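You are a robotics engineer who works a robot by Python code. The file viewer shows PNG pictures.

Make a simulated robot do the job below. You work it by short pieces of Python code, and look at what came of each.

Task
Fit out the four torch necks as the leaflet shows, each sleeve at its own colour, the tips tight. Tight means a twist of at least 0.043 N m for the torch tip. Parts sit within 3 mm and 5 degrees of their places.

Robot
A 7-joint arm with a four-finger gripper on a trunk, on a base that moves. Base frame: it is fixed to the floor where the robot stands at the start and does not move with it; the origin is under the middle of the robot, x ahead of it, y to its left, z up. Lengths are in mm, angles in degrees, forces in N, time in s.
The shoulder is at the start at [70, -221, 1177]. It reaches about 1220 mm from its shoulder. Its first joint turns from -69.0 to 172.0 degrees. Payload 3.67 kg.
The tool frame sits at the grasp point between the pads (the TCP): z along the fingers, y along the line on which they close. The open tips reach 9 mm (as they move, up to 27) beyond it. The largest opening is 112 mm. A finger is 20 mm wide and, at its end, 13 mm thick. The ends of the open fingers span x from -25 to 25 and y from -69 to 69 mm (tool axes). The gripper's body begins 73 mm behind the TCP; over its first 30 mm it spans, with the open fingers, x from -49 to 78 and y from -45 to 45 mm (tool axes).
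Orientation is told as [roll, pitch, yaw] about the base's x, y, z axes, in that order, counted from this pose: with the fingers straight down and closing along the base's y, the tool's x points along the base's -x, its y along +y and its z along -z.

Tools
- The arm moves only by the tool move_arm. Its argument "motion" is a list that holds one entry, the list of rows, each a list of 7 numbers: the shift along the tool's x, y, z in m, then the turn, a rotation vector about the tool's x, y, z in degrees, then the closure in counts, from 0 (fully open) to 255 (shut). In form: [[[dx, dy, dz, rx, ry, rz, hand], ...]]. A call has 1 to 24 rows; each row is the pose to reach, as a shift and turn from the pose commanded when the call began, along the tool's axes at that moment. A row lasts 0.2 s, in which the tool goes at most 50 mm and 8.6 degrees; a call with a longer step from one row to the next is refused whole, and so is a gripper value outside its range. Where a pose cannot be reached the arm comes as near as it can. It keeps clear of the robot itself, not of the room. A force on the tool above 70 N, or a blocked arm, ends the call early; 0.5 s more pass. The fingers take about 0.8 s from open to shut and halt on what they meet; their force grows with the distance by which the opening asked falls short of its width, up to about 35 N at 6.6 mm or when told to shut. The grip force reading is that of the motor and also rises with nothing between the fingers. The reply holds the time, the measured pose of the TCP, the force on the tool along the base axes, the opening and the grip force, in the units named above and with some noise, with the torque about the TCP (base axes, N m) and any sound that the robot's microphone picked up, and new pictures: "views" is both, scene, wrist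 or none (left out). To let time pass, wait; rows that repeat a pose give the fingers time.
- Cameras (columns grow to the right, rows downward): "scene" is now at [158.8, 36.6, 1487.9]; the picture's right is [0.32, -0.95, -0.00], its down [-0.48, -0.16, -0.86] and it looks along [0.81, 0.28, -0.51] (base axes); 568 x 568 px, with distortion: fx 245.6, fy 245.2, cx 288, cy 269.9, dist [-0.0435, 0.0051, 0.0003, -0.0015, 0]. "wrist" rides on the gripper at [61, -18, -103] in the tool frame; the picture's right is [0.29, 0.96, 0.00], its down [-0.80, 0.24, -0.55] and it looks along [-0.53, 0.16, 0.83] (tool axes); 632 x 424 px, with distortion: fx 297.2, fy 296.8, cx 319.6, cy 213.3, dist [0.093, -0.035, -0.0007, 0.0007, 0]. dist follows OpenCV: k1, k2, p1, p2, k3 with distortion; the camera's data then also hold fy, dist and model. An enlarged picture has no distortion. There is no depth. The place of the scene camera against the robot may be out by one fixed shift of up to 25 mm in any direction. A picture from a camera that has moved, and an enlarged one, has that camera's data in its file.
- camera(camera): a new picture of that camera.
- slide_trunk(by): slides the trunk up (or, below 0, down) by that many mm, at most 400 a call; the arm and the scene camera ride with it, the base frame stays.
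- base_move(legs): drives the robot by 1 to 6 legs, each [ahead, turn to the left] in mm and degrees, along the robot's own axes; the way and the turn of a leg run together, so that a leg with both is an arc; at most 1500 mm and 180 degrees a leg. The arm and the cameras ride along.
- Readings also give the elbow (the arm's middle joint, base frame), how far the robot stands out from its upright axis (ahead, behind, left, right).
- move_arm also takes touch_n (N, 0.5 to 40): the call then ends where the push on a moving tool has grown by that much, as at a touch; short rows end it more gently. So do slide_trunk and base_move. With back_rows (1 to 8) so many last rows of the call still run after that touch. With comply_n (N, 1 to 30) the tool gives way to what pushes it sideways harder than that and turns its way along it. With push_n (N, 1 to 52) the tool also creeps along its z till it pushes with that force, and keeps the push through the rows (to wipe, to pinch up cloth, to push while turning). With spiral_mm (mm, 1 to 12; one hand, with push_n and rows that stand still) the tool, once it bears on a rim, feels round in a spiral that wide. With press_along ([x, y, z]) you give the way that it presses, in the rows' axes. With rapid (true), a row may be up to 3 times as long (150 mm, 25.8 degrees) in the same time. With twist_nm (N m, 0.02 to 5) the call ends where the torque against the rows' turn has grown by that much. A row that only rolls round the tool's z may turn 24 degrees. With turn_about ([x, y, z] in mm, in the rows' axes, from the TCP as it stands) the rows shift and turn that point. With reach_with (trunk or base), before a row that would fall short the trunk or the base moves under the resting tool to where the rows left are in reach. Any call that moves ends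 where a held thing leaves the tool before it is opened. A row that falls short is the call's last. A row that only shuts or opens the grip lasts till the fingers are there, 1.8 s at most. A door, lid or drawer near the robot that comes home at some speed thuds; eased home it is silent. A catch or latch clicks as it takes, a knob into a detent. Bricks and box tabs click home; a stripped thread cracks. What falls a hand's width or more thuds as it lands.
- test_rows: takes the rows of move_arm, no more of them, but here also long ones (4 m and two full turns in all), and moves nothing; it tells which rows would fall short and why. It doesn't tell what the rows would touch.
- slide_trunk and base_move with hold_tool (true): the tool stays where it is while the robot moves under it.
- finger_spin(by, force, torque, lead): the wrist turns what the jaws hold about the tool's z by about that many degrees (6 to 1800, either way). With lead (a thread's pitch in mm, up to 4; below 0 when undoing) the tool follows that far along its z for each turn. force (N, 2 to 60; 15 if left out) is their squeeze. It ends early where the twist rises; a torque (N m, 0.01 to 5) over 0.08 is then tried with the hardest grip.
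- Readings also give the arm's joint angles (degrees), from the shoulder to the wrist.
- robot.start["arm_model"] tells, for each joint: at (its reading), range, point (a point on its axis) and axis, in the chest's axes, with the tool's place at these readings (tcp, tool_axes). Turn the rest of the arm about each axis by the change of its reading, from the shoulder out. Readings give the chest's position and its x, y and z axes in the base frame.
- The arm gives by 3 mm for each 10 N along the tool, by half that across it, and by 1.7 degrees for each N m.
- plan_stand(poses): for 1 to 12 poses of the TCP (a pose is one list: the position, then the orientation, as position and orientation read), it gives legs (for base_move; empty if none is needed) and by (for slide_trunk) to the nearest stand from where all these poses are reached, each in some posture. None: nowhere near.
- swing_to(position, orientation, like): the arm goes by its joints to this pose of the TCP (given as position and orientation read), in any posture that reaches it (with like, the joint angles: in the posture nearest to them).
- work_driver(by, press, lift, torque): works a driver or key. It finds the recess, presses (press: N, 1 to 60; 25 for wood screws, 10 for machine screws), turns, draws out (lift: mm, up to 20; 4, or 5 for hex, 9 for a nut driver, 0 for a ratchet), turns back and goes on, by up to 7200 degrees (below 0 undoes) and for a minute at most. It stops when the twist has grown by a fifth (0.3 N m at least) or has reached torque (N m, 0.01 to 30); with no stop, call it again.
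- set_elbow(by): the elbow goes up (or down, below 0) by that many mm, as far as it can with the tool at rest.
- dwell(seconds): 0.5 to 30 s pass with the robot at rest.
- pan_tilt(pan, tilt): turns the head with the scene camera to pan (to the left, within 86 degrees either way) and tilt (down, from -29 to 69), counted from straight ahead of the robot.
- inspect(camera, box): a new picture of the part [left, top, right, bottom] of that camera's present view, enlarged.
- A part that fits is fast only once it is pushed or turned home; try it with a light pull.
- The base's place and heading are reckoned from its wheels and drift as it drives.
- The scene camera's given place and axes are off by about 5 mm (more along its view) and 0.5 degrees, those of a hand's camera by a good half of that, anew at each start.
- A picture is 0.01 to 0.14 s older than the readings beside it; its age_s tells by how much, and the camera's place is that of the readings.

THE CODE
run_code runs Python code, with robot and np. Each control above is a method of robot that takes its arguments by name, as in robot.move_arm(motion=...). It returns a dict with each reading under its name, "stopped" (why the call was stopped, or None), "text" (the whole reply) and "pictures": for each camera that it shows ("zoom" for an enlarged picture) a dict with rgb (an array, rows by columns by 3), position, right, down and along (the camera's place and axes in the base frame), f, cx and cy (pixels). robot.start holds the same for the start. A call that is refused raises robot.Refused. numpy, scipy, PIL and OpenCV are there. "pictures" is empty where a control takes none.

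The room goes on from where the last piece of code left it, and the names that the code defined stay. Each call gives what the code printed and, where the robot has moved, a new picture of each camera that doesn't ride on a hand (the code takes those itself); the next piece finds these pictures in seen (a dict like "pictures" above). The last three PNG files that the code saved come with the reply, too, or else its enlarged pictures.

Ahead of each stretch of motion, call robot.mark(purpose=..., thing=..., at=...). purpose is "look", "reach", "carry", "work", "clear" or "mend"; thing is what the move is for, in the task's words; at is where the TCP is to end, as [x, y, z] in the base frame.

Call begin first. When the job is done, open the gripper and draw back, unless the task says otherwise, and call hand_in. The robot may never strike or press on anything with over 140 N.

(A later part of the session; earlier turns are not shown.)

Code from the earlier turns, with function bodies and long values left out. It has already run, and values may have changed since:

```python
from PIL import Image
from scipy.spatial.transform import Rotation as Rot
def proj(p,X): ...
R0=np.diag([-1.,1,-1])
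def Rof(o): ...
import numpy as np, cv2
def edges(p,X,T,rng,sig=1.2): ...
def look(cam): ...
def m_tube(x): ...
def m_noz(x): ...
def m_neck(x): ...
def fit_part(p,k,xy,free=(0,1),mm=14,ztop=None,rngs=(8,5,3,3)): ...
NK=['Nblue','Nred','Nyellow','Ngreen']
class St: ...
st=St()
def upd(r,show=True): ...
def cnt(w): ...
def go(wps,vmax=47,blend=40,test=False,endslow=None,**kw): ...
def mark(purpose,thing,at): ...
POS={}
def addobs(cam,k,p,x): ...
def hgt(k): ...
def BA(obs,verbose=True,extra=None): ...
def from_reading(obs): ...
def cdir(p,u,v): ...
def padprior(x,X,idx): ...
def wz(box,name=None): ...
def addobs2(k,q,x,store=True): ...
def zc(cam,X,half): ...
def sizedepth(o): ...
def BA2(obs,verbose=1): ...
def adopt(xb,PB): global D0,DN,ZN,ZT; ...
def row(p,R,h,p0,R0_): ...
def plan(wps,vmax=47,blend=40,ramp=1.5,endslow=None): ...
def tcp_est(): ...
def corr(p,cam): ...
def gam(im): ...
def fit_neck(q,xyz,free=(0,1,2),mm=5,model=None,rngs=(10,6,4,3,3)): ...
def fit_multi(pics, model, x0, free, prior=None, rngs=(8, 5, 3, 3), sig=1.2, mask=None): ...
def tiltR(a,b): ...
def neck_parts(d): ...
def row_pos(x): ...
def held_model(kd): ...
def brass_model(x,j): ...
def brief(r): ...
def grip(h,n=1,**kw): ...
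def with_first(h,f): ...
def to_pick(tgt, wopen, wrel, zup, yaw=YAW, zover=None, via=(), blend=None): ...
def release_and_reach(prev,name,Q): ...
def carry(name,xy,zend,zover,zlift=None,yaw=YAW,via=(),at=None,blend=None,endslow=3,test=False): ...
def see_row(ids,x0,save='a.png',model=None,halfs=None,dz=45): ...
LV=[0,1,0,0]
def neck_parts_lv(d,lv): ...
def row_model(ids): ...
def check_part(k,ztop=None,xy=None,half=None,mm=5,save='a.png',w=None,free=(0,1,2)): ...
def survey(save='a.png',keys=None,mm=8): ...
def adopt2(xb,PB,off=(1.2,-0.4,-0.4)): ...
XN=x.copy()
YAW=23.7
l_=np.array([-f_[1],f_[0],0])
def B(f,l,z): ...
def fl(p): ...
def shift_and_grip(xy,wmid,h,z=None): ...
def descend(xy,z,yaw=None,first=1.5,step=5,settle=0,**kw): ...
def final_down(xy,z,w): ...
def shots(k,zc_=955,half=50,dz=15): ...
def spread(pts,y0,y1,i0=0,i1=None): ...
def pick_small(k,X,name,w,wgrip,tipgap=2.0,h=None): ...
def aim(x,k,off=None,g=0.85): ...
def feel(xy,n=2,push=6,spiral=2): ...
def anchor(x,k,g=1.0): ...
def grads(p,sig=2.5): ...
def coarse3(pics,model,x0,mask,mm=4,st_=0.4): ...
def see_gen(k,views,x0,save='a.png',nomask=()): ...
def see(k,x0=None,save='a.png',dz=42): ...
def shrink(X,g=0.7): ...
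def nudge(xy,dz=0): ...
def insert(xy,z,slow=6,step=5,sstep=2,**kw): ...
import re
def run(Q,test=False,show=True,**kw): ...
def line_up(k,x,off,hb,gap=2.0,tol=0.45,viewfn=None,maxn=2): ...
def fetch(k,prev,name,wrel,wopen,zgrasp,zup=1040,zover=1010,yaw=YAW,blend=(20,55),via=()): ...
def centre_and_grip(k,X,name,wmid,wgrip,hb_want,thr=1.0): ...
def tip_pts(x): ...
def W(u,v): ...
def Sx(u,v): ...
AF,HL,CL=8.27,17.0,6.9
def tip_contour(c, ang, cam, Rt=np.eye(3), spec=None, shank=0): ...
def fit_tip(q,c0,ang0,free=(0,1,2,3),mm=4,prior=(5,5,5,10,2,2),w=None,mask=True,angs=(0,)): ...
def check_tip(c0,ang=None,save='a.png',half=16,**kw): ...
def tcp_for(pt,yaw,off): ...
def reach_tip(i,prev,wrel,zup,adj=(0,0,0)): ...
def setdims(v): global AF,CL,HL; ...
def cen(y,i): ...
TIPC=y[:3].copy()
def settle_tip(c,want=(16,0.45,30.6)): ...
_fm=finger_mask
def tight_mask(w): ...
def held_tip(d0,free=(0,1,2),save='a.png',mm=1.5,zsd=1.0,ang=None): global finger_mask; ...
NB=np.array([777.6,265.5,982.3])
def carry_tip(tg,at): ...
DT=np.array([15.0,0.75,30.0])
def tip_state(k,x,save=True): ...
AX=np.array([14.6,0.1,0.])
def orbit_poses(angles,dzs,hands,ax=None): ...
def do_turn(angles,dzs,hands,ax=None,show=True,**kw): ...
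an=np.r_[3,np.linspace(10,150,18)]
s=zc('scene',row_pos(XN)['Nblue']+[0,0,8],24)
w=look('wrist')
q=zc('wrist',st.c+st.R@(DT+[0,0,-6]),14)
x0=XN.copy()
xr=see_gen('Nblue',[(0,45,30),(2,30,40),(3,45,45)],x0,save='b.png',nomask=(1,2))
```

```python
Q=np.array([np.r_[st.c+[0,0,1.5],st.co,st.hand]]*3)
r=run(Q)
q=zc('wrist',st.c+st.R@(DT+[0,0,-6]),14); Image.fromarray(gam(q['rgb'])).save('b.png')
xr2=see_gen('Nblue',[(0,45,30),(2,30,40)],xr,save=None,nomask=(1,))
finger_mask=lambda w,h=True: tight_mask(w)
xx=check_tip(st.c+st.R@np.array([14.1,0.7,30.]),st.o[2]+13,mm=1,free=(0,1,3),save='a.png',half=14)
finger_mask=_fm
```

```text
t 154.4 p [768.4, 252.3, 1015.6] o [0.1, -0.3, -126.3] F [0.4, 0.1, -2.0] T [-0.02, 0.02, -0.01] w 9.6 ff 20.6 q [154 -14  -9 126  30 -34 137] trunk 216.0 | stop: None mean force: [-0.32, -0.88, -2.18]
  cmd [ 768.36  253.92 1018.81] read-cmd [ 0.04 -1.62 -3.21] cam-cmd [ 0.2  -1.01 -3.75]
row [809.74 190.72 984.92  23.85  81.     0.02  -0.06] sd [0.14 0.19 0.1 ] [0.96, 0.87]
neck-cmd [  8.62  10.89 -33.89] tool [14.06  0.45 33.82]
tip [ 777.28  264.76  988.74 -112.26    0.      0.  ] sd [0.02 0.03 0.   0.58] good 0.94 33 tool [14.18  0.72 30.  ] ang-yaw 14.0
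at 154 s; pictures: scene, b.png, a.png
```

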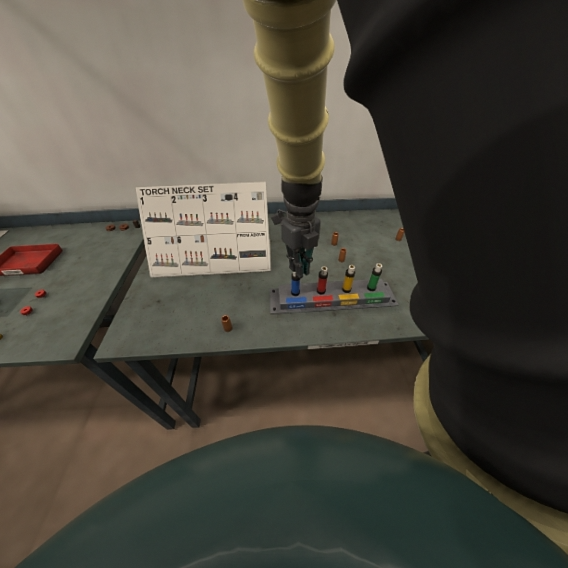

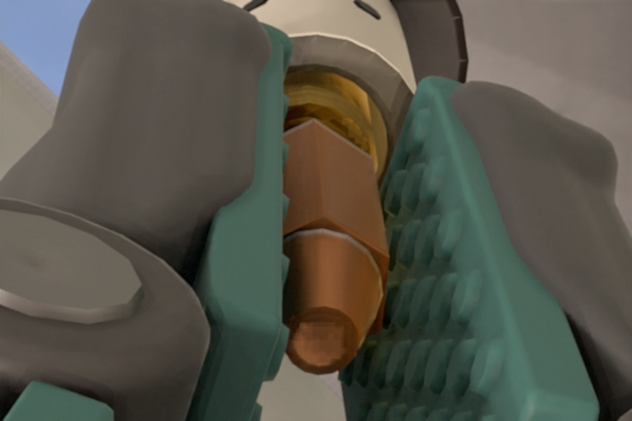

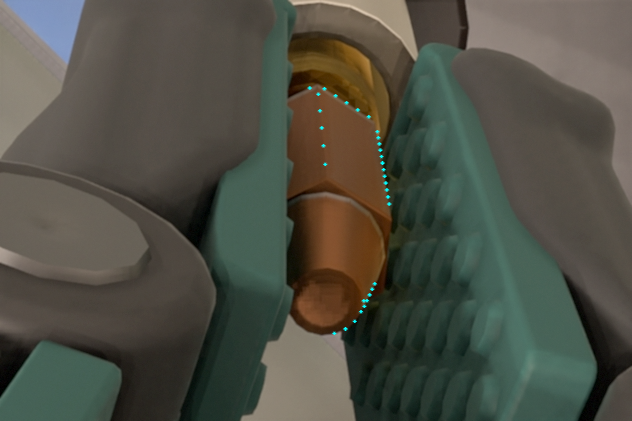

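```python
def ramp_angles(total,vmax,up=(0.3,0.65),down=(0.65,0.3)):
    n=0
    while (sum(up)+sum(down)+n)*vmax<abs(total): n+=1
    v=np.r_[up,np.ones(n),down]; return np.cumsum(v)/v.sum()*total
def rewind(total,w=24,dz=0,vmax=24):
    an=np.r_[0,ramp_angles(-total,vmax)]
    return do_turn(an,dz*np.abs(an)/total,[cnt(w)]*len(an),rapid=True)
def look_tip(d0=(14.7,0.6,30.5),save='a.png',zsd=1.5,angs=(-24,-12,0,12,24),ang=0,free=(0,1,2,3)):
    xx=check_tip(st.c+st.R@np.array(d0,float),st.o[2]+ang,mm=3,free=free,save=save,prior=(5,5,zsd,20,5,5),half=17,angs=angs)
    return xx,st.R.T@(xx[:3]-st.c)
r,a=rewind(314,dz=1.0)
xx,d=look_tip()
s=zc('scene',row_pos(XN)['Nblue']+[0,0,8],24); w=look('wrist')
Image.fromarray(np.hstack([gam(s['rgb']),cv2.resize(gam(w['rgb']),(852,568))])).save('b.png')
```

```text
t 158.5 p [763.5, 263.1, 1015.6] o [0.2, -0.1, -172.2] F [-0.7, 0.9, 0.4] T [-0.02, -0.05, 0.02] w 24.3 ff 0.1 q [141  43  36 126 -67 -60 -90] trunk 216.0 | stop: None
  turned -314.0 yaw 187.7 cmd [ 762.6   263.77 1017.81] read-cmd [ 0.9  -0.67 -2.21] F tool [-0.57 -0.99 -0.4 ] T about tip [-0.05 -0.07  0.01]
tip [ 776.26  264.26  987.6  -171.1     0.      0.  ] sd [0.11 0.07 0.29 0.72] good 0.88 66 tool [13.65  1.26 30.19] ang-yaw 1.1
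at 159 s; pictures: scene, a.png, b.png
```

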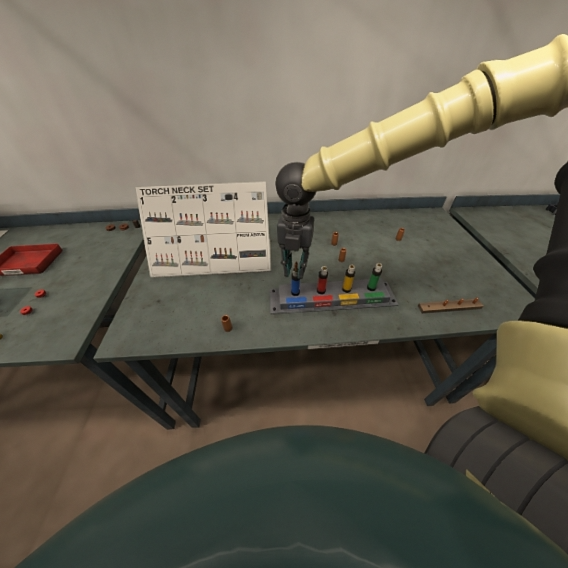

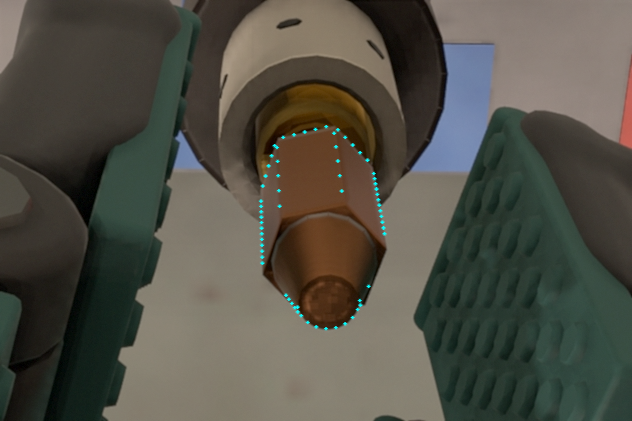

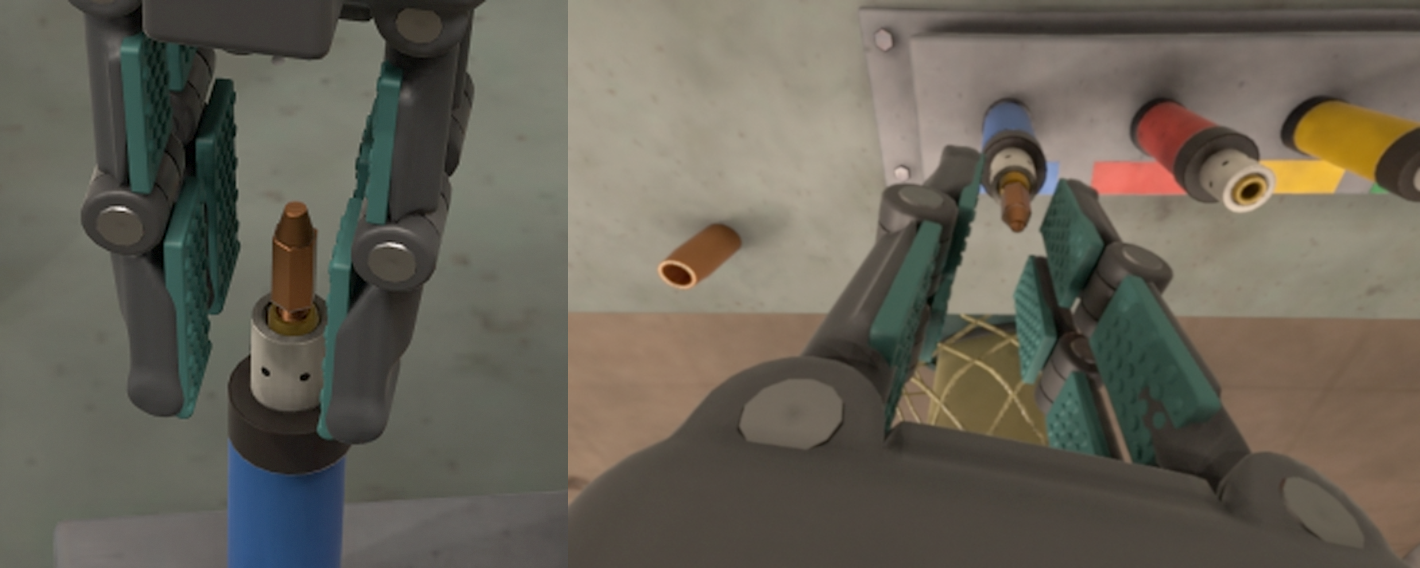

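```python
def stroke(d,total,vmax=14.5,hand=242,pitch=0.9,pre=0.3,twist=0.1,endshift=(0,0)):
    # d: the tip's place in the tool frame as seen; centre in y while closing, then turn about it
    ey=d[1]-0.6; ez=d[2]-30.5
    sh=st.R@np.array([0,0.7*ey if abs(ey)>0.5 else 0,0.8*ez if abs(ez)>0.8 else 0])
    if np.any(sh): run(np.array([np.r_[st.c+sh,st.co,cnt(18)],np.r_[st.c+sh,st.co,hand]]),show=False)
    else: upd(robot.move_arm(motion=[[[0,0,0,0,0,0,float(hand)]]]),False); st.hand=hand
    print('gripped w',st.r['grip_width'],'ff',st.r['finger_force'],'F',st.R.T@np.array(st.r['force']))
    ax=np.array([d[0]/1.012,0.1,0]); an=ramp_angles(total,vmax,up=(0.35,0.7),down=(0.5,))
    return do_turn(an,pre+an/360*pitch,[hand]*len(an),ax=ax,rapid=vmax>8.6,twist_nm=twist),ax
(r,a),ax=stroke(d,314,vmax=14.2)
finger_mask=lambda w,h=True: tight_mask(w)
xx,d=look_tip((d[0],0.7,30.3),free=(0,1,3))
finger_mask=_fm
x0=XN.copy(); x0[:3]=[809.8,190.7,984]
xr=see_gen('Nblue',[(0,45,30),(2,30,40)],x0,save='b.png',nomask=(1,))
```

```text
gripped w 9.8 ff 24.1 F [-1.52 -0.71  0.6 ]
t 164.8 p [769.4, 253.6, 1014.3] o [0.1, 0.1, -126.7] F [2.7, 1.0, -0.8] T [0.0, 0.0, -0.01] w 9.8 ff 23.7 q [155 -13  -8 126  29 -33 139] trunk 216.0 | stop: None
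  turned 314.0 yaw -126.3 cmd [ 767.98  254.21 1016.73] read-cmd [ 1.42 -0.61 -2.43] F tool [2.41 1.57 0.81] T about tip [-0.02  0.08  0.01]
tip [ 776.37  263.83  986.46 -123.3     0.      0.  ] sd [0.02 0.04 0.   0.71] good 0.97 34 tool [12.68  0.93 30.3 ] ang-yaw 3.4
row [808.51 190.16 984.44  23.88  81.     0.01  -0.22] sd [0.17 0.19 0.11] [0.91, 0.87]
neck-cmd [  7.74  10.02 -32.29] tool [12.6   0.16 32.31]
at 165 s; pictures: scene, a.png, b.png
```

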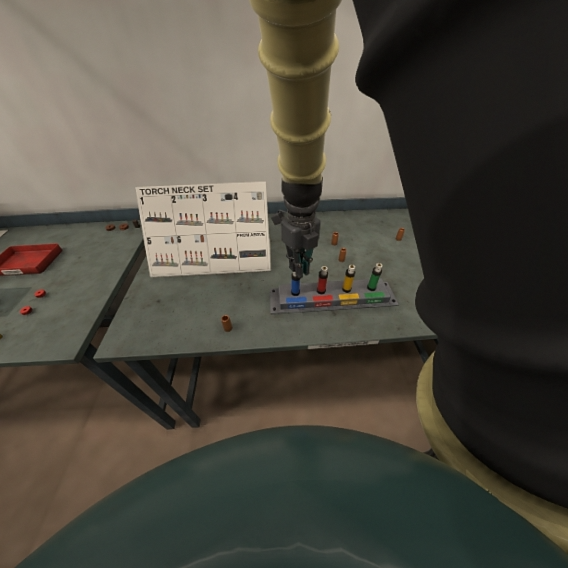

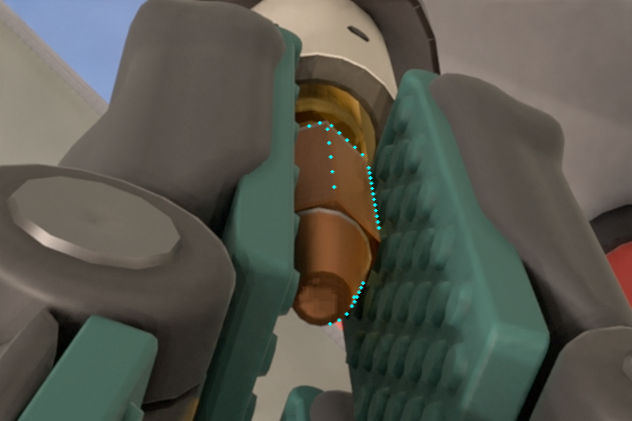

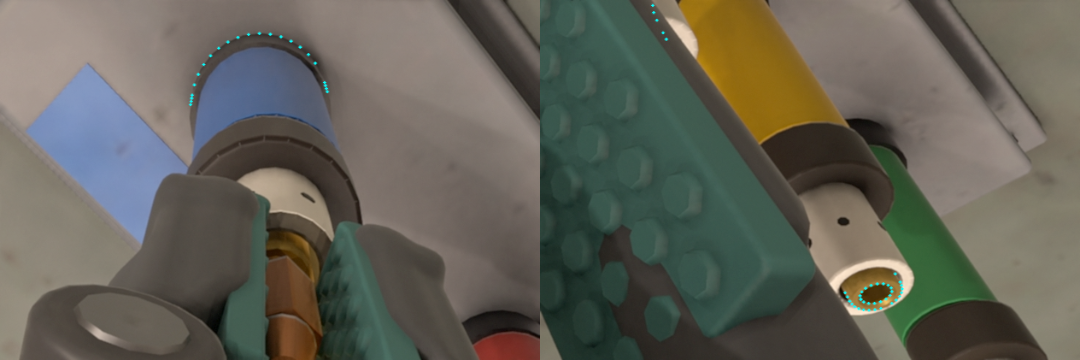

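```python
def do_turn(angles,dzs,hands,ax=None,show=True,dxy=(0,0),**kw):
    ax=AX if ax is None else np.array(ax,float); angles=np.array(angles,float); fr=angles/angles[-1]
    rows=[[dxy[0]*f/1000,dxy[1]*f/1000,float(dz)/1000,0.,0.,float(a),float(h)] for a,dz,h,f in zip(angles,dzs,hands,fr)]
    yaw0=st.o[2]; c0=st.c.copy(); co0=st.co.copy(); R_=Rof(co0); piv=c0+R_@ax
    r=upd(robot.move_arm(motion=[rows],turn_about=[float(v) for v in ax],**kw),False)
    if show: brief(r)
    a,dz,h=angles[-1],dzs[-1],hands[-1]
    if r['stopped']:
        m=re.search(r'row (\d+)',r['stopped']); j=int(m.group(1))-1 if m else len(rows)-1
        a=angles[j]+((yaw0-st.o[2]-angles[j]+180)%360-180); h=hands[j]
        sg=np.sign(angles[-1]); dz=np.interp(sg*a,sg*np.r_[0,angles],np.r_[0,dzs])
    f=a/angles[-1]
    Rn=R_@Rot.from_euler('z',a,degrees=True).as_matrix()
    st.c=piv-Rn@ax+R_@np.array([dxy[0]*f,dxy[1]*f,dz]); st.co=np.r_[Rot.from_matrix(Rn@R0).as_euler('xyz',degrees=True)[:2],co0[2]-a]; st.hand=h
    F=np.array(r['force']);T=np.array(r['ft_torque']); Tax=T-np.cross(st.R@(ax+[0,0,22])/1000,F)
    print('  turned',round(a,1),'yaw',st.co[2].round(1),'cmd',st.c,'read-cmd',st.p-st.c,'F tool',st.R.T@F,'T about tip',Tax.round(3))
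    return r,a
def rewind(total,d,w=24,dz=0,vmax=24,xwant=14.3):
    an=np.r_[0,ramp_angles(-total,vmax)]
    # pivot on the tip; end with the tip at xwant on the pads
    e=Rot.from_euler('z',-total,degrees=True).apply([d[0]-xwant,0,0])
    return do_turn(an,dz*np.abs(an)/total,[cnt(w)]*len(an),ax=[d[0]/1.012,0.1,0],dxy=e[:2],rapid=True)
def gap_now(k,xx,x0):
    # the tip's height over the neck top, from the row as the hand camera sees it
    f=corr(look('wrist'),'wrist'); views=[]; j=NK.index(k); x0=x0.copy(); x0[:2]+=xx[:2]-row_pos(x0)[k][:2]
    for i in range(4):
        c=row_pos(x0)[NK[i]]; 
        if (c-f['position'])@f['along']<30 or abs(i-j)>2: continue
        U=proj(f,np.array([c,c-[0,0,90]]))
        if ((U[:,0]>5)&(U[:,0]<627)&(U[:,1]>5)&(U[:,1]<400)).any(): views.append((i,45,32 if i==j else 45))
    xr=see_gen(k,views,x0,save='b.png'); print('GAP',round(xx[2]-xr[2],2),'lateral',xx[:2]-row_pos(xr)[k][:2]); return xr
def side(k,name='c.png'):
    s=zc('scene',row_pos(XN)[k]+[0,0,8],22); Image.fromarray(cv2.resize(gam(s['rgb'])[134:434,134:434],(600,600),interpolation=cv2.INTER_CUBIC)).save(name); return s
r,a=rewind(363,d,dz=0.2)
xx,d=look_tip((14.3,0.6,30.5))
x0=XN.copy(); x0[2]=984.4; xr=gap_now('Nblue',xx,x0); s=side('Nblue')
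```

```text
t 169.3 p [769.0, 252.2, 1012.9] o [0.0, -0.2, -123.4] F [-0.3, -0.4, -0.4] T [-0.02, -0.02, -0.04] w 24.7 ff 0.1 q [ 137   48   41  126  -71  -65 -137] trunk 216.0 | stop: None
  turned -363.0 yaw 236.7 cmd [ 767.63  252.48 1016.53] read-cmd [ 1.37 -0.28 -3.63] F tool [-0.5  -0.03  0.4 ] T about tip [-0.01 -0.03 -0.04]
tip [ 776.87  264.26  987.72 -122.18    0.      0.  ] sd [0.03 0.13 0.29 0.68] good 0.88 65 tool [15.02  1.24 28.76] ang-yaw 1.2
row [808.5  184.99 970.22  23.72  81.    -0.01  -0.2 ] sd [0.17 0.32 1.63] [1.0, 0.0, 0.0]
neck-cmd [  8.29   6.67 -46.31] tool [10.29  3.25 46.27]
GAP 17.5 lateral [0.96 5.11]
at 169 s; pictures: scene, a.png, b.png, c.png
```

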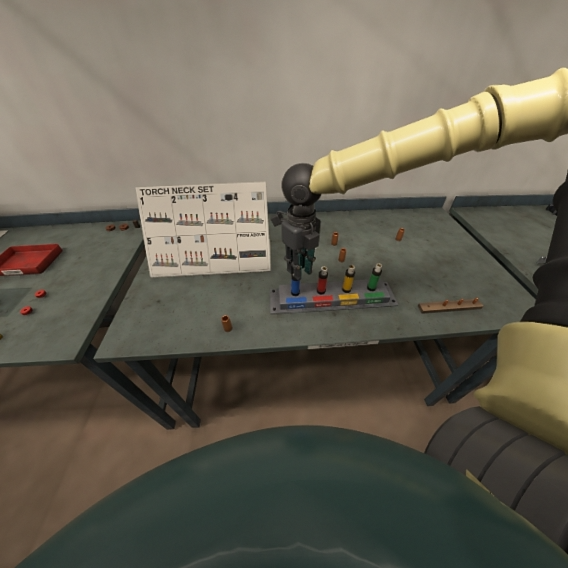

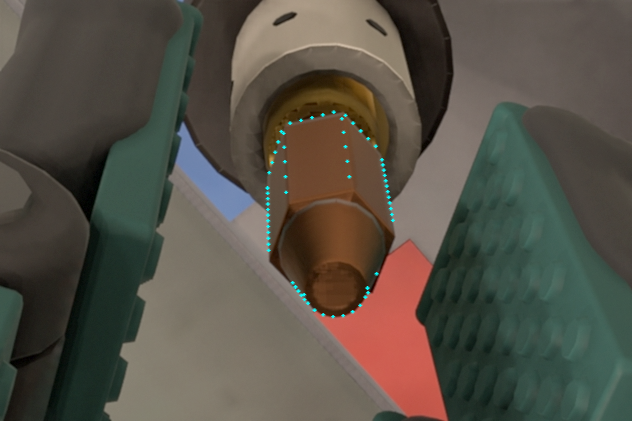

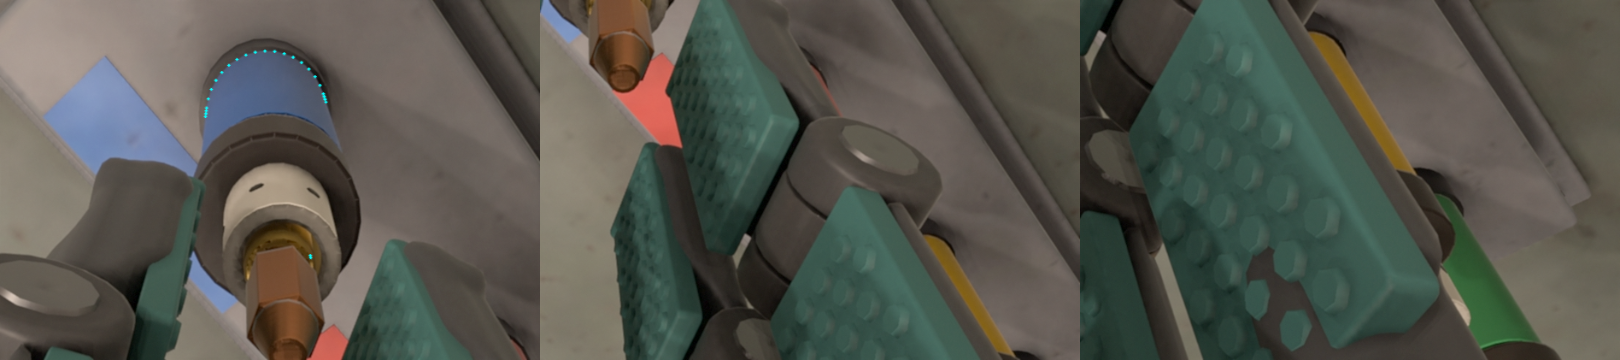

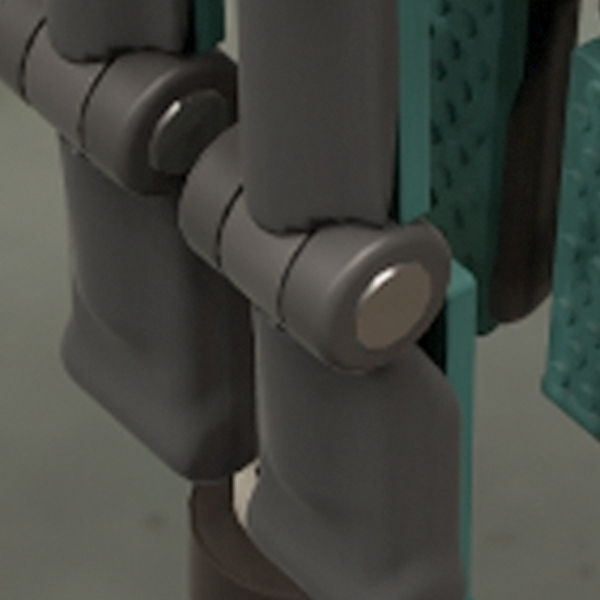

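```python
(r,a),ax=stroke(d,358,vmax=16,pitch=1.3,pre=0.2)
def look_held(d0,free=(0,1,3),ang=0):
    global finger_mask
    finger_mask=lambda w,h=True: tight_mask(w)
    try: return look_tip(d0,free=free,ang=ang)
    finally: finger_mask=_fm
xx,d=look_held((d[0]-0.5,0.7,30.3))
if st.co[2]<-110:
    x0=XN.copy(); x0[:3]=[809.2,190.5,984.4]
    xr=see_gen('Nblue',[(0,45,30),(2,30,40)],x0,save='b.png',nomask=(1,))
```

```text
gripped w 9.8 ff 21.5 F [ 3.35  0.55 -0.41]
t 175.7 p [768.2, 251.4, 1012.1] o [0.1, 0.1, -121.5] F [0.9, 2.5, 0.0] T [0.07, -0.03, 0.03] w 9.8 ff 21.6 q [155 -11  -8 126  25 -32 137] trunk 216.0 | stop: None
  turned 358.0 yaw -121.3 cmd [ 768.44  251.96 1016.43] read-cmd [-0.24 -0.56 -4.33] F tool [ 2.6  -0.54  0.  ] T about tip [ 0.01 -0.01  0.02]
tip [ 776.85  264.23  986.16 -119.53    0.      0.  ] sd [0.02 0.04 0.   0.63] good 0.97 35 tool [14.81  0.71 30.3 ] ang-yaw 2.0
row [809.87 189.71 981.08  24.63  81.    -0.02  -1.19] sd [0.24 0.23 0.2 ] [0.68, 0.64]
neck-cmd [  7.67  11.39 -35.35] tool [13.66  0.53 35.37]
at 176 s; pictures: scene, a.png, b.png
```

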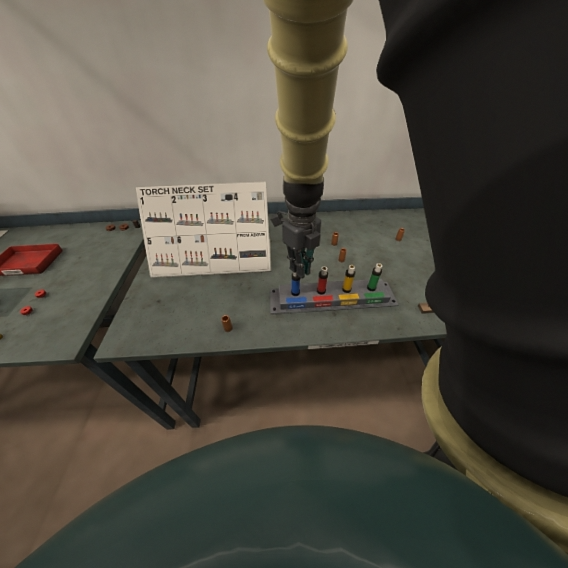

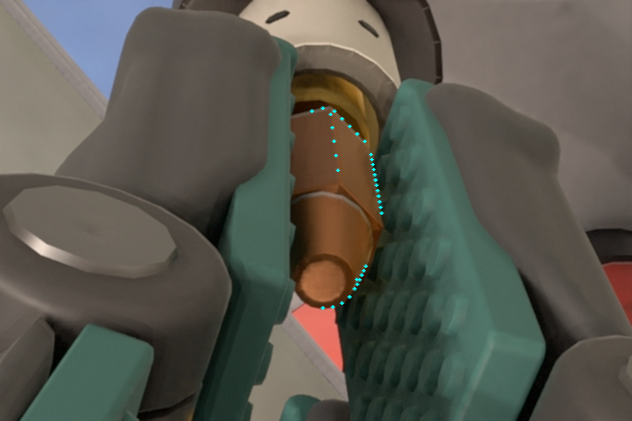

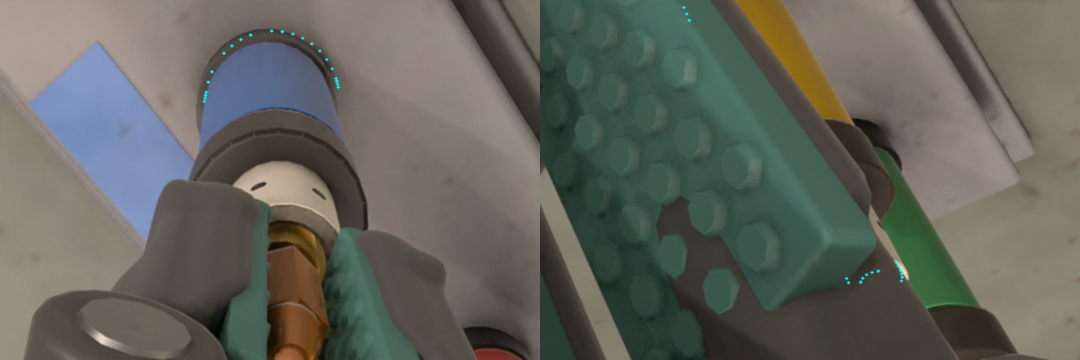

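```python
r,a=rewind(302,d,dz=0.0)
xx,d=look_tip((14.3,0.6,30.3))
x0=XN.copy(); x0[2]=984.4; xr=gap_now('Nblue',xx,x0); s=side('Nblue')
```

```text
t 179.6 p [761.9, 264.1, 1013.7] o [-0.1, 0.0, -179.2] F [-0.1, -0.5, -0.2] T [-0.03, 0.0, -0.01] w 24.4 ff 0.1 q [141  43  36 126 -67 -60 -82] trunk 216.0 | stop: None
  turned -302.0 yaw 180.7 cmd [ 762.    264.33 1016.43] read-cmd [-0.1  -0.23 -2.73] F tool [-0.11  0.5   0.2 ] T about tip [-0.02 -0.01 -0.  ]
tip [ 776.33  264.12  985.3  -179.09    0.      0.  ] sd [0.11 0.05 0.3  0.74] good 0.95 64 tool [14.33  0.47 31.13] ang-yaw 0.1
row [808.77 189.94 982.89  23.72  81.     0.01   0.12] sd [0.04 0.1  0.14] [0.79, 1.0, 0.96]
neck-cmd [ 14.19  -0.24 -33.54] tool [14.19  0.49 33.54]
GAP 2.41 lateral [0.13 0.02]
at 180 s; pictures: scene, a.png, b.png, c.png
```

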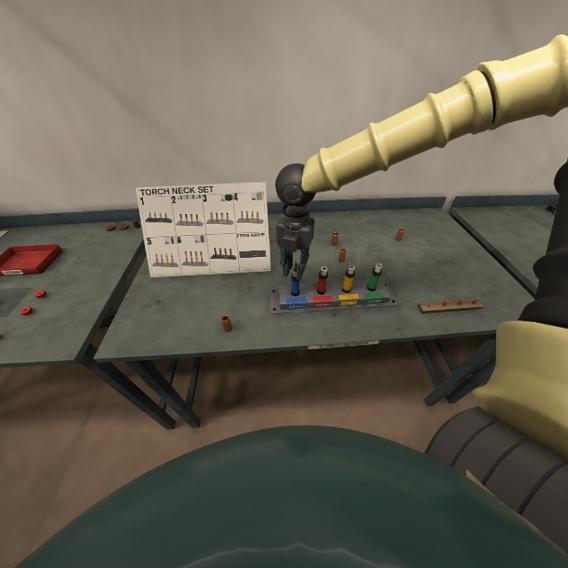

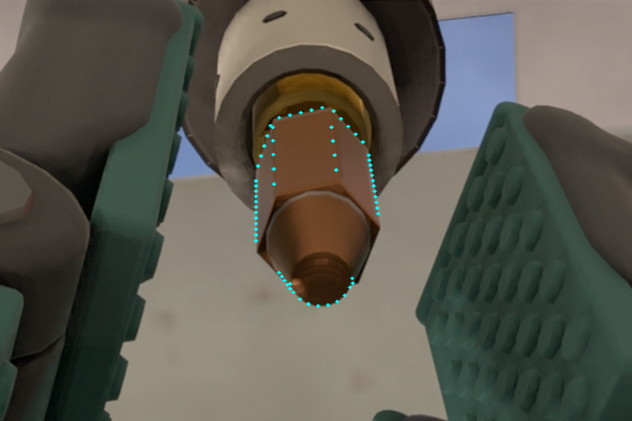

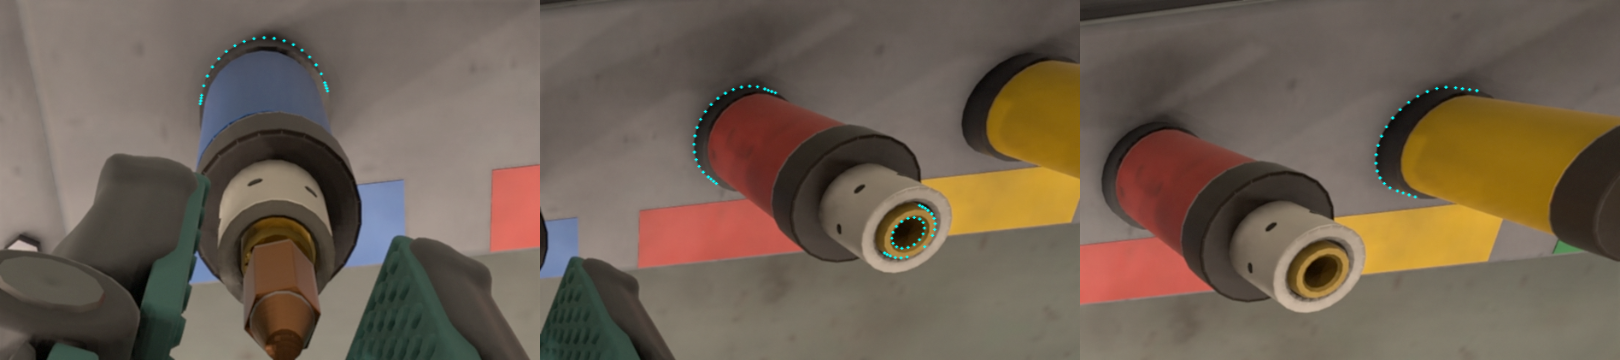

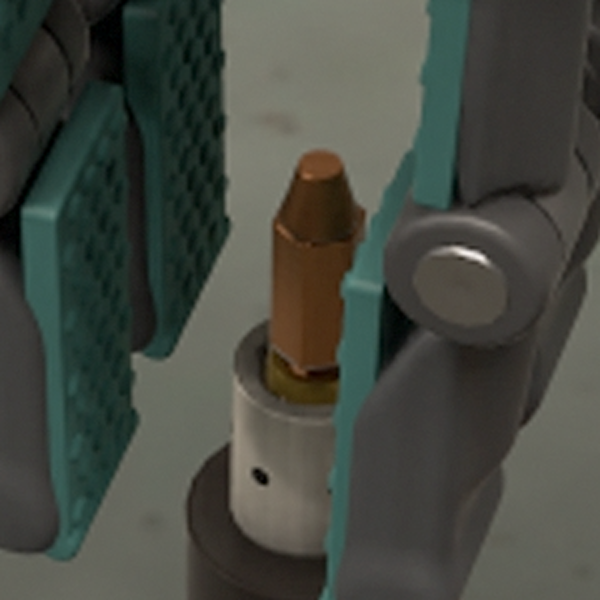

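```python
(r,a),ax=stroke(d,307,vmax=15,pitch=1.0,pre=0.2)
xx,d=look_held((d[0]-0.3,0.7,30.8))
if not r['stopped']:
    r,a=rewind(360+round((xx[3]-st.o[2]+30)%60-30),d,dz=0.0)
    xx,d=look_tip((14.3,0.6,30.3))
    (r,a),ax=stroke(d,358,vmax=16,pitch=1.0,pre=0.2)
    xx,d=look_held((d[0]-0.3,0.7,30.5))
```

```text
gripped w 9.6 ff 23.9 F [ 2.03 -2.07 -0.69]
t 185.3 p [768.1, 252.6, 1013.8] o [0.2, -0.1, -126.6] F [2.1, 3.0, -0.1] T [0.0, 0.0, 0.01] w 9.6 ff 23.9 q [155 -11  -7 126  25 -32 142] trunk 216.0 | stop: None
  turned 307.0 yaw -126.3 cmd [ 767.69  253.06 1015.38] read-cmd [ 0.41 -0.46 -1.58] F tool [ 3.66 -0.1   0.09] T about tip [-0.07  0.04  0.01]
tip [ 776.53  263.72  984.56 -126.49    0.      0.  ] sd [0.02 0.03 0.   0.6 ] good 0.94 33 tool [13.89  0.62 30.8 ] ang-yaw 0.1
t 190.1 p [767.3, 252.6, 1012.0] o [0.2, 0.1, -126.2] F [0.5, 0.1, -0.6] T [0.0, -0.02, 0.0] w 24.4 ff 0.0 q [ 137   48   41  126  -71  -65 -134] trunk 215.0 | stop: None
  turned -360.0 yaw 233.7 cmd [ 767.45  252.72 1015.38] read-cmd [-0.15 -0.12 -3.38] F tool [0.37 0.34 0.6 ] T about tip [ 0.   -0.01  0.01]
tip [ 776.96  264.28  985.52 -126.16    0.      0.  ] sd [0.03 0.12 0.3  0.72] good 0.86 66 tool [14.89  0.75 29.89] ang-yaw 0.0
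gripped w 9.6 ff 24.2 F [ 1.86  0.5  -0.89]
t 197.3 p [769.1, 251.1, 1010.3] o [0.4, 0.1, -124.5] F [0.6, 1.8, 0.9] T [0.01, 0.01, 0.06] w 9.6 ff 24.1 q [155 -10  -7 126  23 -31 142] trunk 215.0 | stop: None
  turned 358.0 yaw -124.3 cmd [ 767.86  252.42 1014.19] read-cmd [ 1.24 -1.32 -3.89] F tool [ 1.82 -0.52 -0.9 ] T about tip [-0.04  0.03  0.05]
tip [ 776.99  263.95  983.72 -154.17    0.      0.  ] sd [0.03 0.04 0.   1.36] good 0.92 25 tool [14.62  0.77 30.5 ] ang-yaw -29.7
at 197 s; pictures: scene, a.png
```

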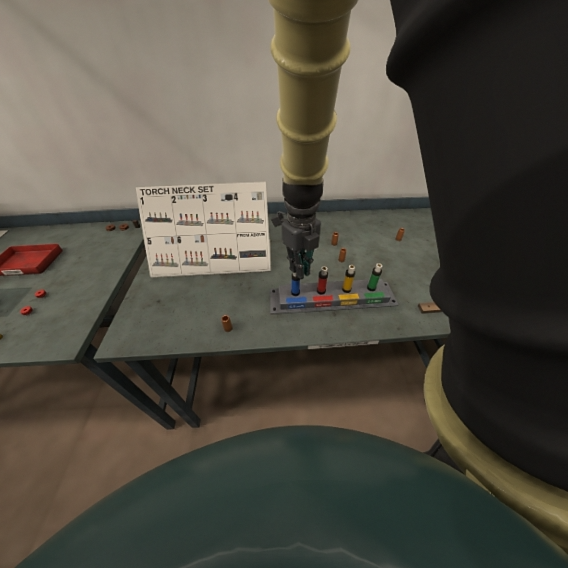

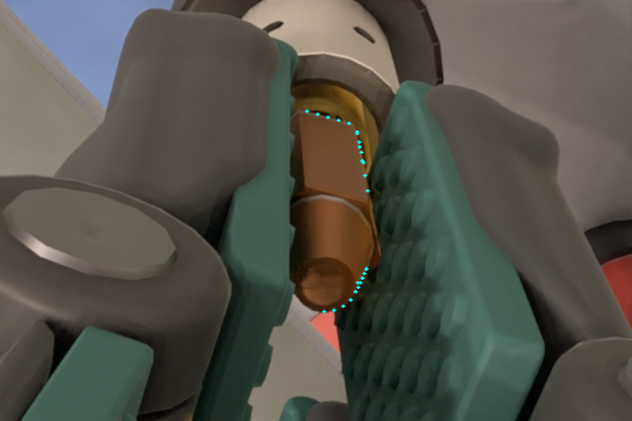

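```python
ang0=xx[3]
grip(255)
print('T about tip',(np.array(st.r['ft_torque'])-np.cross(st.R@(ax+[0,0,22])/1000,st.r['force'])).round(3))
an=np.array([4.,9,14,19,22])
r,a=do_turn(an,0*an,[255]*5,ax=ax,twist_nm=0.1)
xx,d=look_held((d[0],0.7,30.5),ang=ang0-st.o[2]); print('tip turned by',(ang0-xx[3]+30)%60-30)
```

```text
t 197.6 p [769.1, 251.1, 1010.4] o [0.4, 0.1, -124.4] F [1.8, 1.3, 0.1] T [0.03, -0.08, -0.05] w 9.6 ff 24.3 q [155 -10  -7 126  23 -31 142] trunk 215.0 | stop: None mean force: [1.64, 1.38, 0.45]
T about tip [ 0.   -0.04 -0.04]
t 198.9 p [763.9, 256.6, 1012.3] o [0.1, 0.0, -146.1] F [-0.4, -0.9, 1.0] T [-0.03, 0.02, 0.08] w 9.6 ff 24.0 q [154 -15  -9 126  32 -34 156] trunk 215.0 | stop: None
  turned 22.0 yaw -146.3 cmd [ 763.94  256.44 1014.19] read-cmd [-0.04  0.16 -1.89] F tool [-0.83  0.53 -1.  ] T about tip [-0.02  0.02  0.09]
tip [ 777.    264.17  983.69 -152.24    0.      0.  ] sd [0.03 0.03 0.   0.75] good 0.96 23 tool [15.15  0.81 30.5 ] ang-yaw -6.1
tip turned by -1.9371390922362082
at 199 s; pictures: scene, a.png
```

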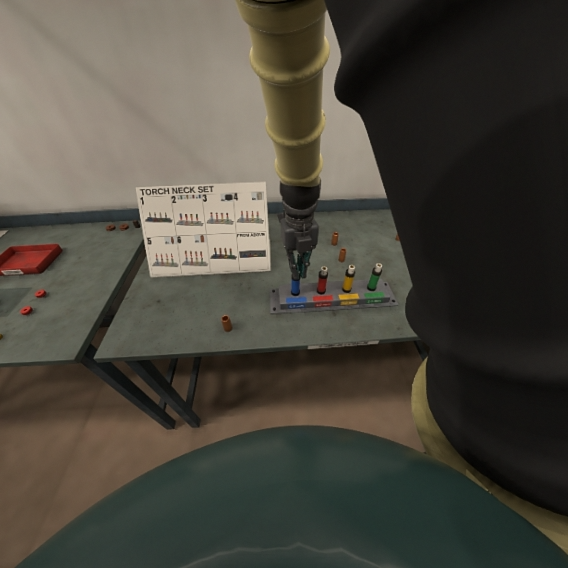

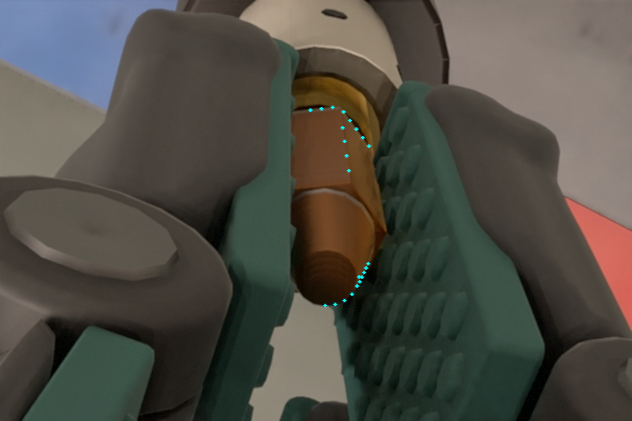

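```python
def tip_T(r,ax): return float((np.array(r['ft_torque'])-np.cross(st.R@(ax+[0,0,22])/1000,r.get('mean force',r['force'])))[2])
r=upd(robot.dwell(seconds=0.5),False); brief(r); print(tip_T(r,ax))
Tz=np.array([l['ft_torque'][2] for l in st.log if l['finger_force']<1]); print('unloaded Tz mean',Tz.mean().round(4),'sd',Tz.std().round(4),len(Tz))
```

```text
t 199.4 p [763.9, 256.7, 1012.3] o [0.1, 0.0, -146.2] F [-0.2, -1.4, 0.8] T [0.01, 0.0, 0.04] w 9.6 ff 23.7 q [154 -15  -9 126  32 -34 156] trunk 215.0 | stop: None mean force: [-0.32, -1.02, 1.01]
0.04996855988048672
unloaded Tz mean -0.0032 sd 0.0199 38
at 199 s; pictures: scene
```

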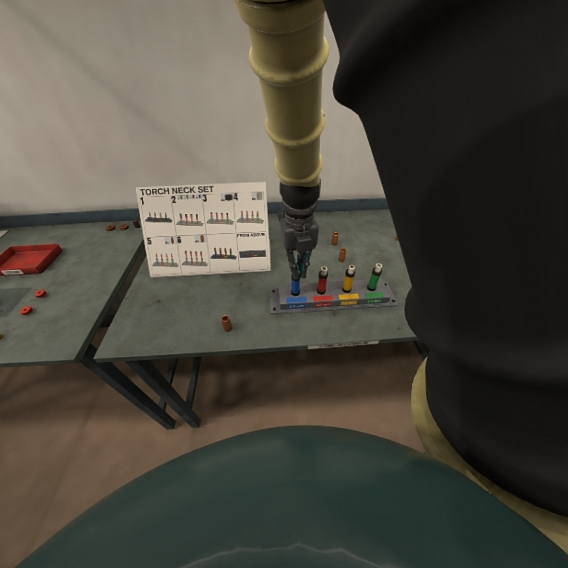

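```python
r,a=rewind(54,d,w=20,dz=0.0)
xx,d=look_tip((14.3,0.6,30.5)); ang0=xx[3]
grip(255)
ax=np.array([d[0]/1.012,0.1,0]); print('T0',tip_T(st.r,ax))
an=np.array([3.,8,14,20,26,32])
r,a=do_turn(an,0*an,[255]*6,ax=ax,twist_nm=0.06)
xx,d=look_held((d[0],0.7,d[2]),ang=ang0-st.o[2]); print('tip turned by',(ang0-xx[3]+30)%60-30)
```

```text
t 201.3 p [776.3, 250.2, 1011.7] o [0.0, -0.1, -92.1] F [-0.1, 0.3, 0.0] T [0.01, 0.01, -0.02] w 20.5 ff 0.0 q [155  -3  -3 126   9 -30 122] trunk 215.0 | stop: None
  turned -54.0 yaw -92.3 cmd [ 775.79  250.56 1014.19] read-cmd [ 0.51 -0.36 -2.49] F tool [ 0.3  -0.11 -0.  ] T about tip [ 0.    0.01 -0.02]
tip [777.4  264.33 984.47 -92.67   0.     0.  ] sd [0.04 0.1  0.27 0.53] good 0.89 65 tool [13.87  1.1  29.69] ang-yaw -0.6
t 201.9 p [776.7, 250.1, 1013.1] o [0.0, -0.1, -92.1] F [2.1, 0.5, 0.2] T [0.03, 0.01, 0.01] w 9.4 ff 34.6 q [155  -3  -4 126   9 -30 122] trunk 215.0 | stop: None mean force: [0.24, -0.1, 0.29]
T0 0.01333766361325501
t 203.8 p [771.5, 250.8, 1011.3] o [0.1, 0.0, -110.9] F [2.9, -2.9, 0.5] T [-0.03, -0.04, -0.04] w 9.4 ff 34.5 q [155  -7  -6 126  18 -31 133] trunk 216.0 | stop: stopped in row 5: the torque grew by the amount asked; the commanded pose is now the measured one
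  turned 18.8 yaw -111.1 cmd [ 771.41  251.5  1014.19] read-cmd [ 0.09 -0.7  -2.89] F tool [-1.67  3.74 -0.49] T about tip [0.03 0.03 0.01]
tip [776.93 264.36 984.5  -93.07   0.     0.  ] sd [0.03 0.04 0.   0.56] good 0.94 31 tool [13.98  0.52 29.69] ang-yaw 17.8
tip turned by 0.3983756344711793
at 204 s; pictures: scene, a.png
```

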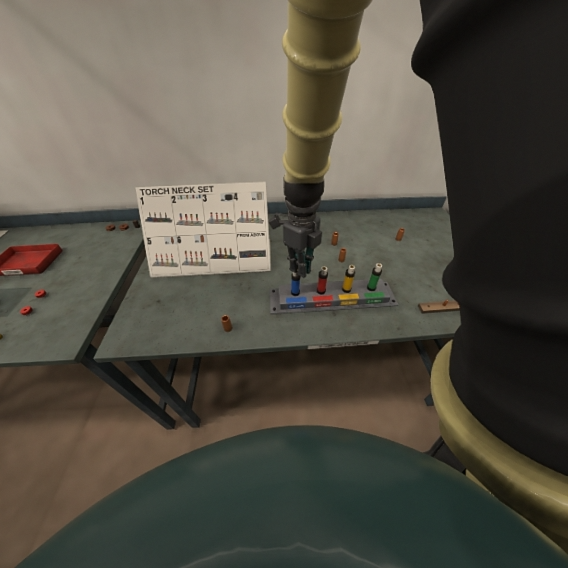

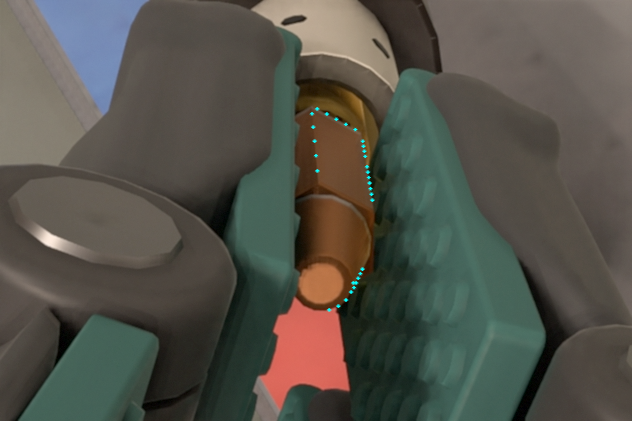

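```python
LV[0]=4
def neck_parts_lv(d,lv):
    top=[('circ',d[0]-0.1,-0.5,'far',14),('circ',d[1],-0.6,'all',16)]
    col=[('circ',d[5],-d[4]-d[6],'near',16),('side',d[5],-d[4]-1,d[5],-d[4]-d[6]+1,4)]
    if lv==3: return top+[('side',d[0],-1,d[0],-3,3)]+col
    if lv==4: return col+[('circ',2.3,HL+CL-0.2,'far',12),('circ',8.2,-21.0,'near',10),('side',8.2,-5,8.2,-19,6),('circ',13.4,-32.3,'near',10)]
    if lv==31: return col+[('circ',8.2,-21.0,'near',10),('side',8.2,-5,8.2,-19,6),('circ',13.4,-32.3,'near',10)]
    return col+[('side',12.4,-42,12.4,-86,12),('circ',13.4,-32.3,'near',10)]
def plan_r(wps,rot=16,**kw):
    # like plan, with a wider limit on the turn per row (for rapid calls)
    k=8.2/rot; co=st.co.copy(); y0=co[2]
    st.co=np.array([co[0],co[1],0.]); 
    try: Q=plan([(p,(y-y0)*k,h) for p,y,h in wps],**kw)
    finally: st.co=co
    Q[:,5]=y0+Q[:,5]/k; return Q
def row(p,R,h,p0,R0_,hint=None):
    rv=Rot.from_matrix(R0_.T@R).as_rotvec(degrees=True)
    return [*map(float,R0_.T@(np.array(p)-p0)/1000),*map(float,rv),float(h)]
def reach_tip(i,prev,wrel,zup,adj=(0,0,0)):
    c=POS['tip%d'%i]-[0,0,HL+CL]+adj
    tgt=tcp_for(c,YAW,[15,0.4,35.0])
    pts=[np.r_[st.c[:2],zup],np.r_[tgt[:2],1030],np.r_[tgt[:2],950],tgt]; yw=[st.co[2],YAW-12,YAW,YAW]
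    Q=with_first(cnt(wrel),lambda:plan_r([(p,y,cnt(28)) for p,y in zip(pts,yw)],blend=[20,55,5],endslow=3)); print(np.array([np.r_[fl(q[:3]),q[5]] for q in Q]).round(0).tolist())
    t=run(Q,test=True)
    if 'every row' not in t: return None
    st.held=None; mark('clear',prev,st.c); grip(Q[0][6]); mark('reach','torch tip',tgt); run(Q[1:],rapid=True)
    return check_tip(c,YAW,mm=5)
for i in range(4): POS['tip%d'%i]=TIPC-50.63*i*l_*0.992+[0,0,HL+CL]
xt=reach_tip(1,'torch tip',24,1062)
s=side('Nblue')
```

```text
[[807.0, -80.0, 1014.0, -111.0], [807.0, -80.0, 1029.0, -111.0], [806.0, -98.0, 1061.0, -106.0], [801.0, -141.0, 1058.0, -94.0], [797.0, -185.0, 1054.0, -82.0], [793.0, -228.0, 1051.0, -70.0], [788.0, -271.0, 1048.0, -58.0], [784.0, -315.0, 1045.0, -46.0], [780.0, -358.0, 1042.0, -34.0], [776.0, -401.0, 1039.0, -22.0], [771.0, -445.0, 1036.0, -10.0], [767.0, -488.0, 1031.0, 2.0], [764.0, -521.0, 1006.0, 14.0], [763.0, -524.0, 963.0, 22.0], [763.0, -524.0, 927.0, 24.0], [763.0, -524.0, 905.0, 24.0], [763.0, -524.0, 898.0, 24.0]]
test: every row is in reach
t 204.4 p [771.6, 251.7, 1012.0] o [0.0, 0.0, -110.9] F [0.3, -0.4, 0.0] T [0.01, 0.0, -0.01] w 24.2 ff 0.1 q [155  -7  -6 126  18 -31 133] trunk 216.0 | stop: None mean force: [0.54, -0.3, 0.51]
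t 208.1 p [912.5, -172.0, 894.5] o [0.1, 0.2, 23.8] F [-0.5, 0.9, -0.4] T [-0.03, 0.01, -0.03] w 28.1 ff 0.0 q [158  34 -41 120 -24 -22 -13] trunk 216.0 | stop: None
  cmd [ 909.74 -173.14  897.62] read-cmd [ 2.76  1.14 -3.12] cam-cmd [ 3.37  2.5  -2.39]
tip [ 894.88 -180.47  863.48   23.51    0.      0.  ] sd [0.06 0.07 0.23 0.42] good 0.96 68 tool [16.43 -0.77 34.19] ang-yaw -0.3
at 208 s; pictures: scene, a.png, c.png
```

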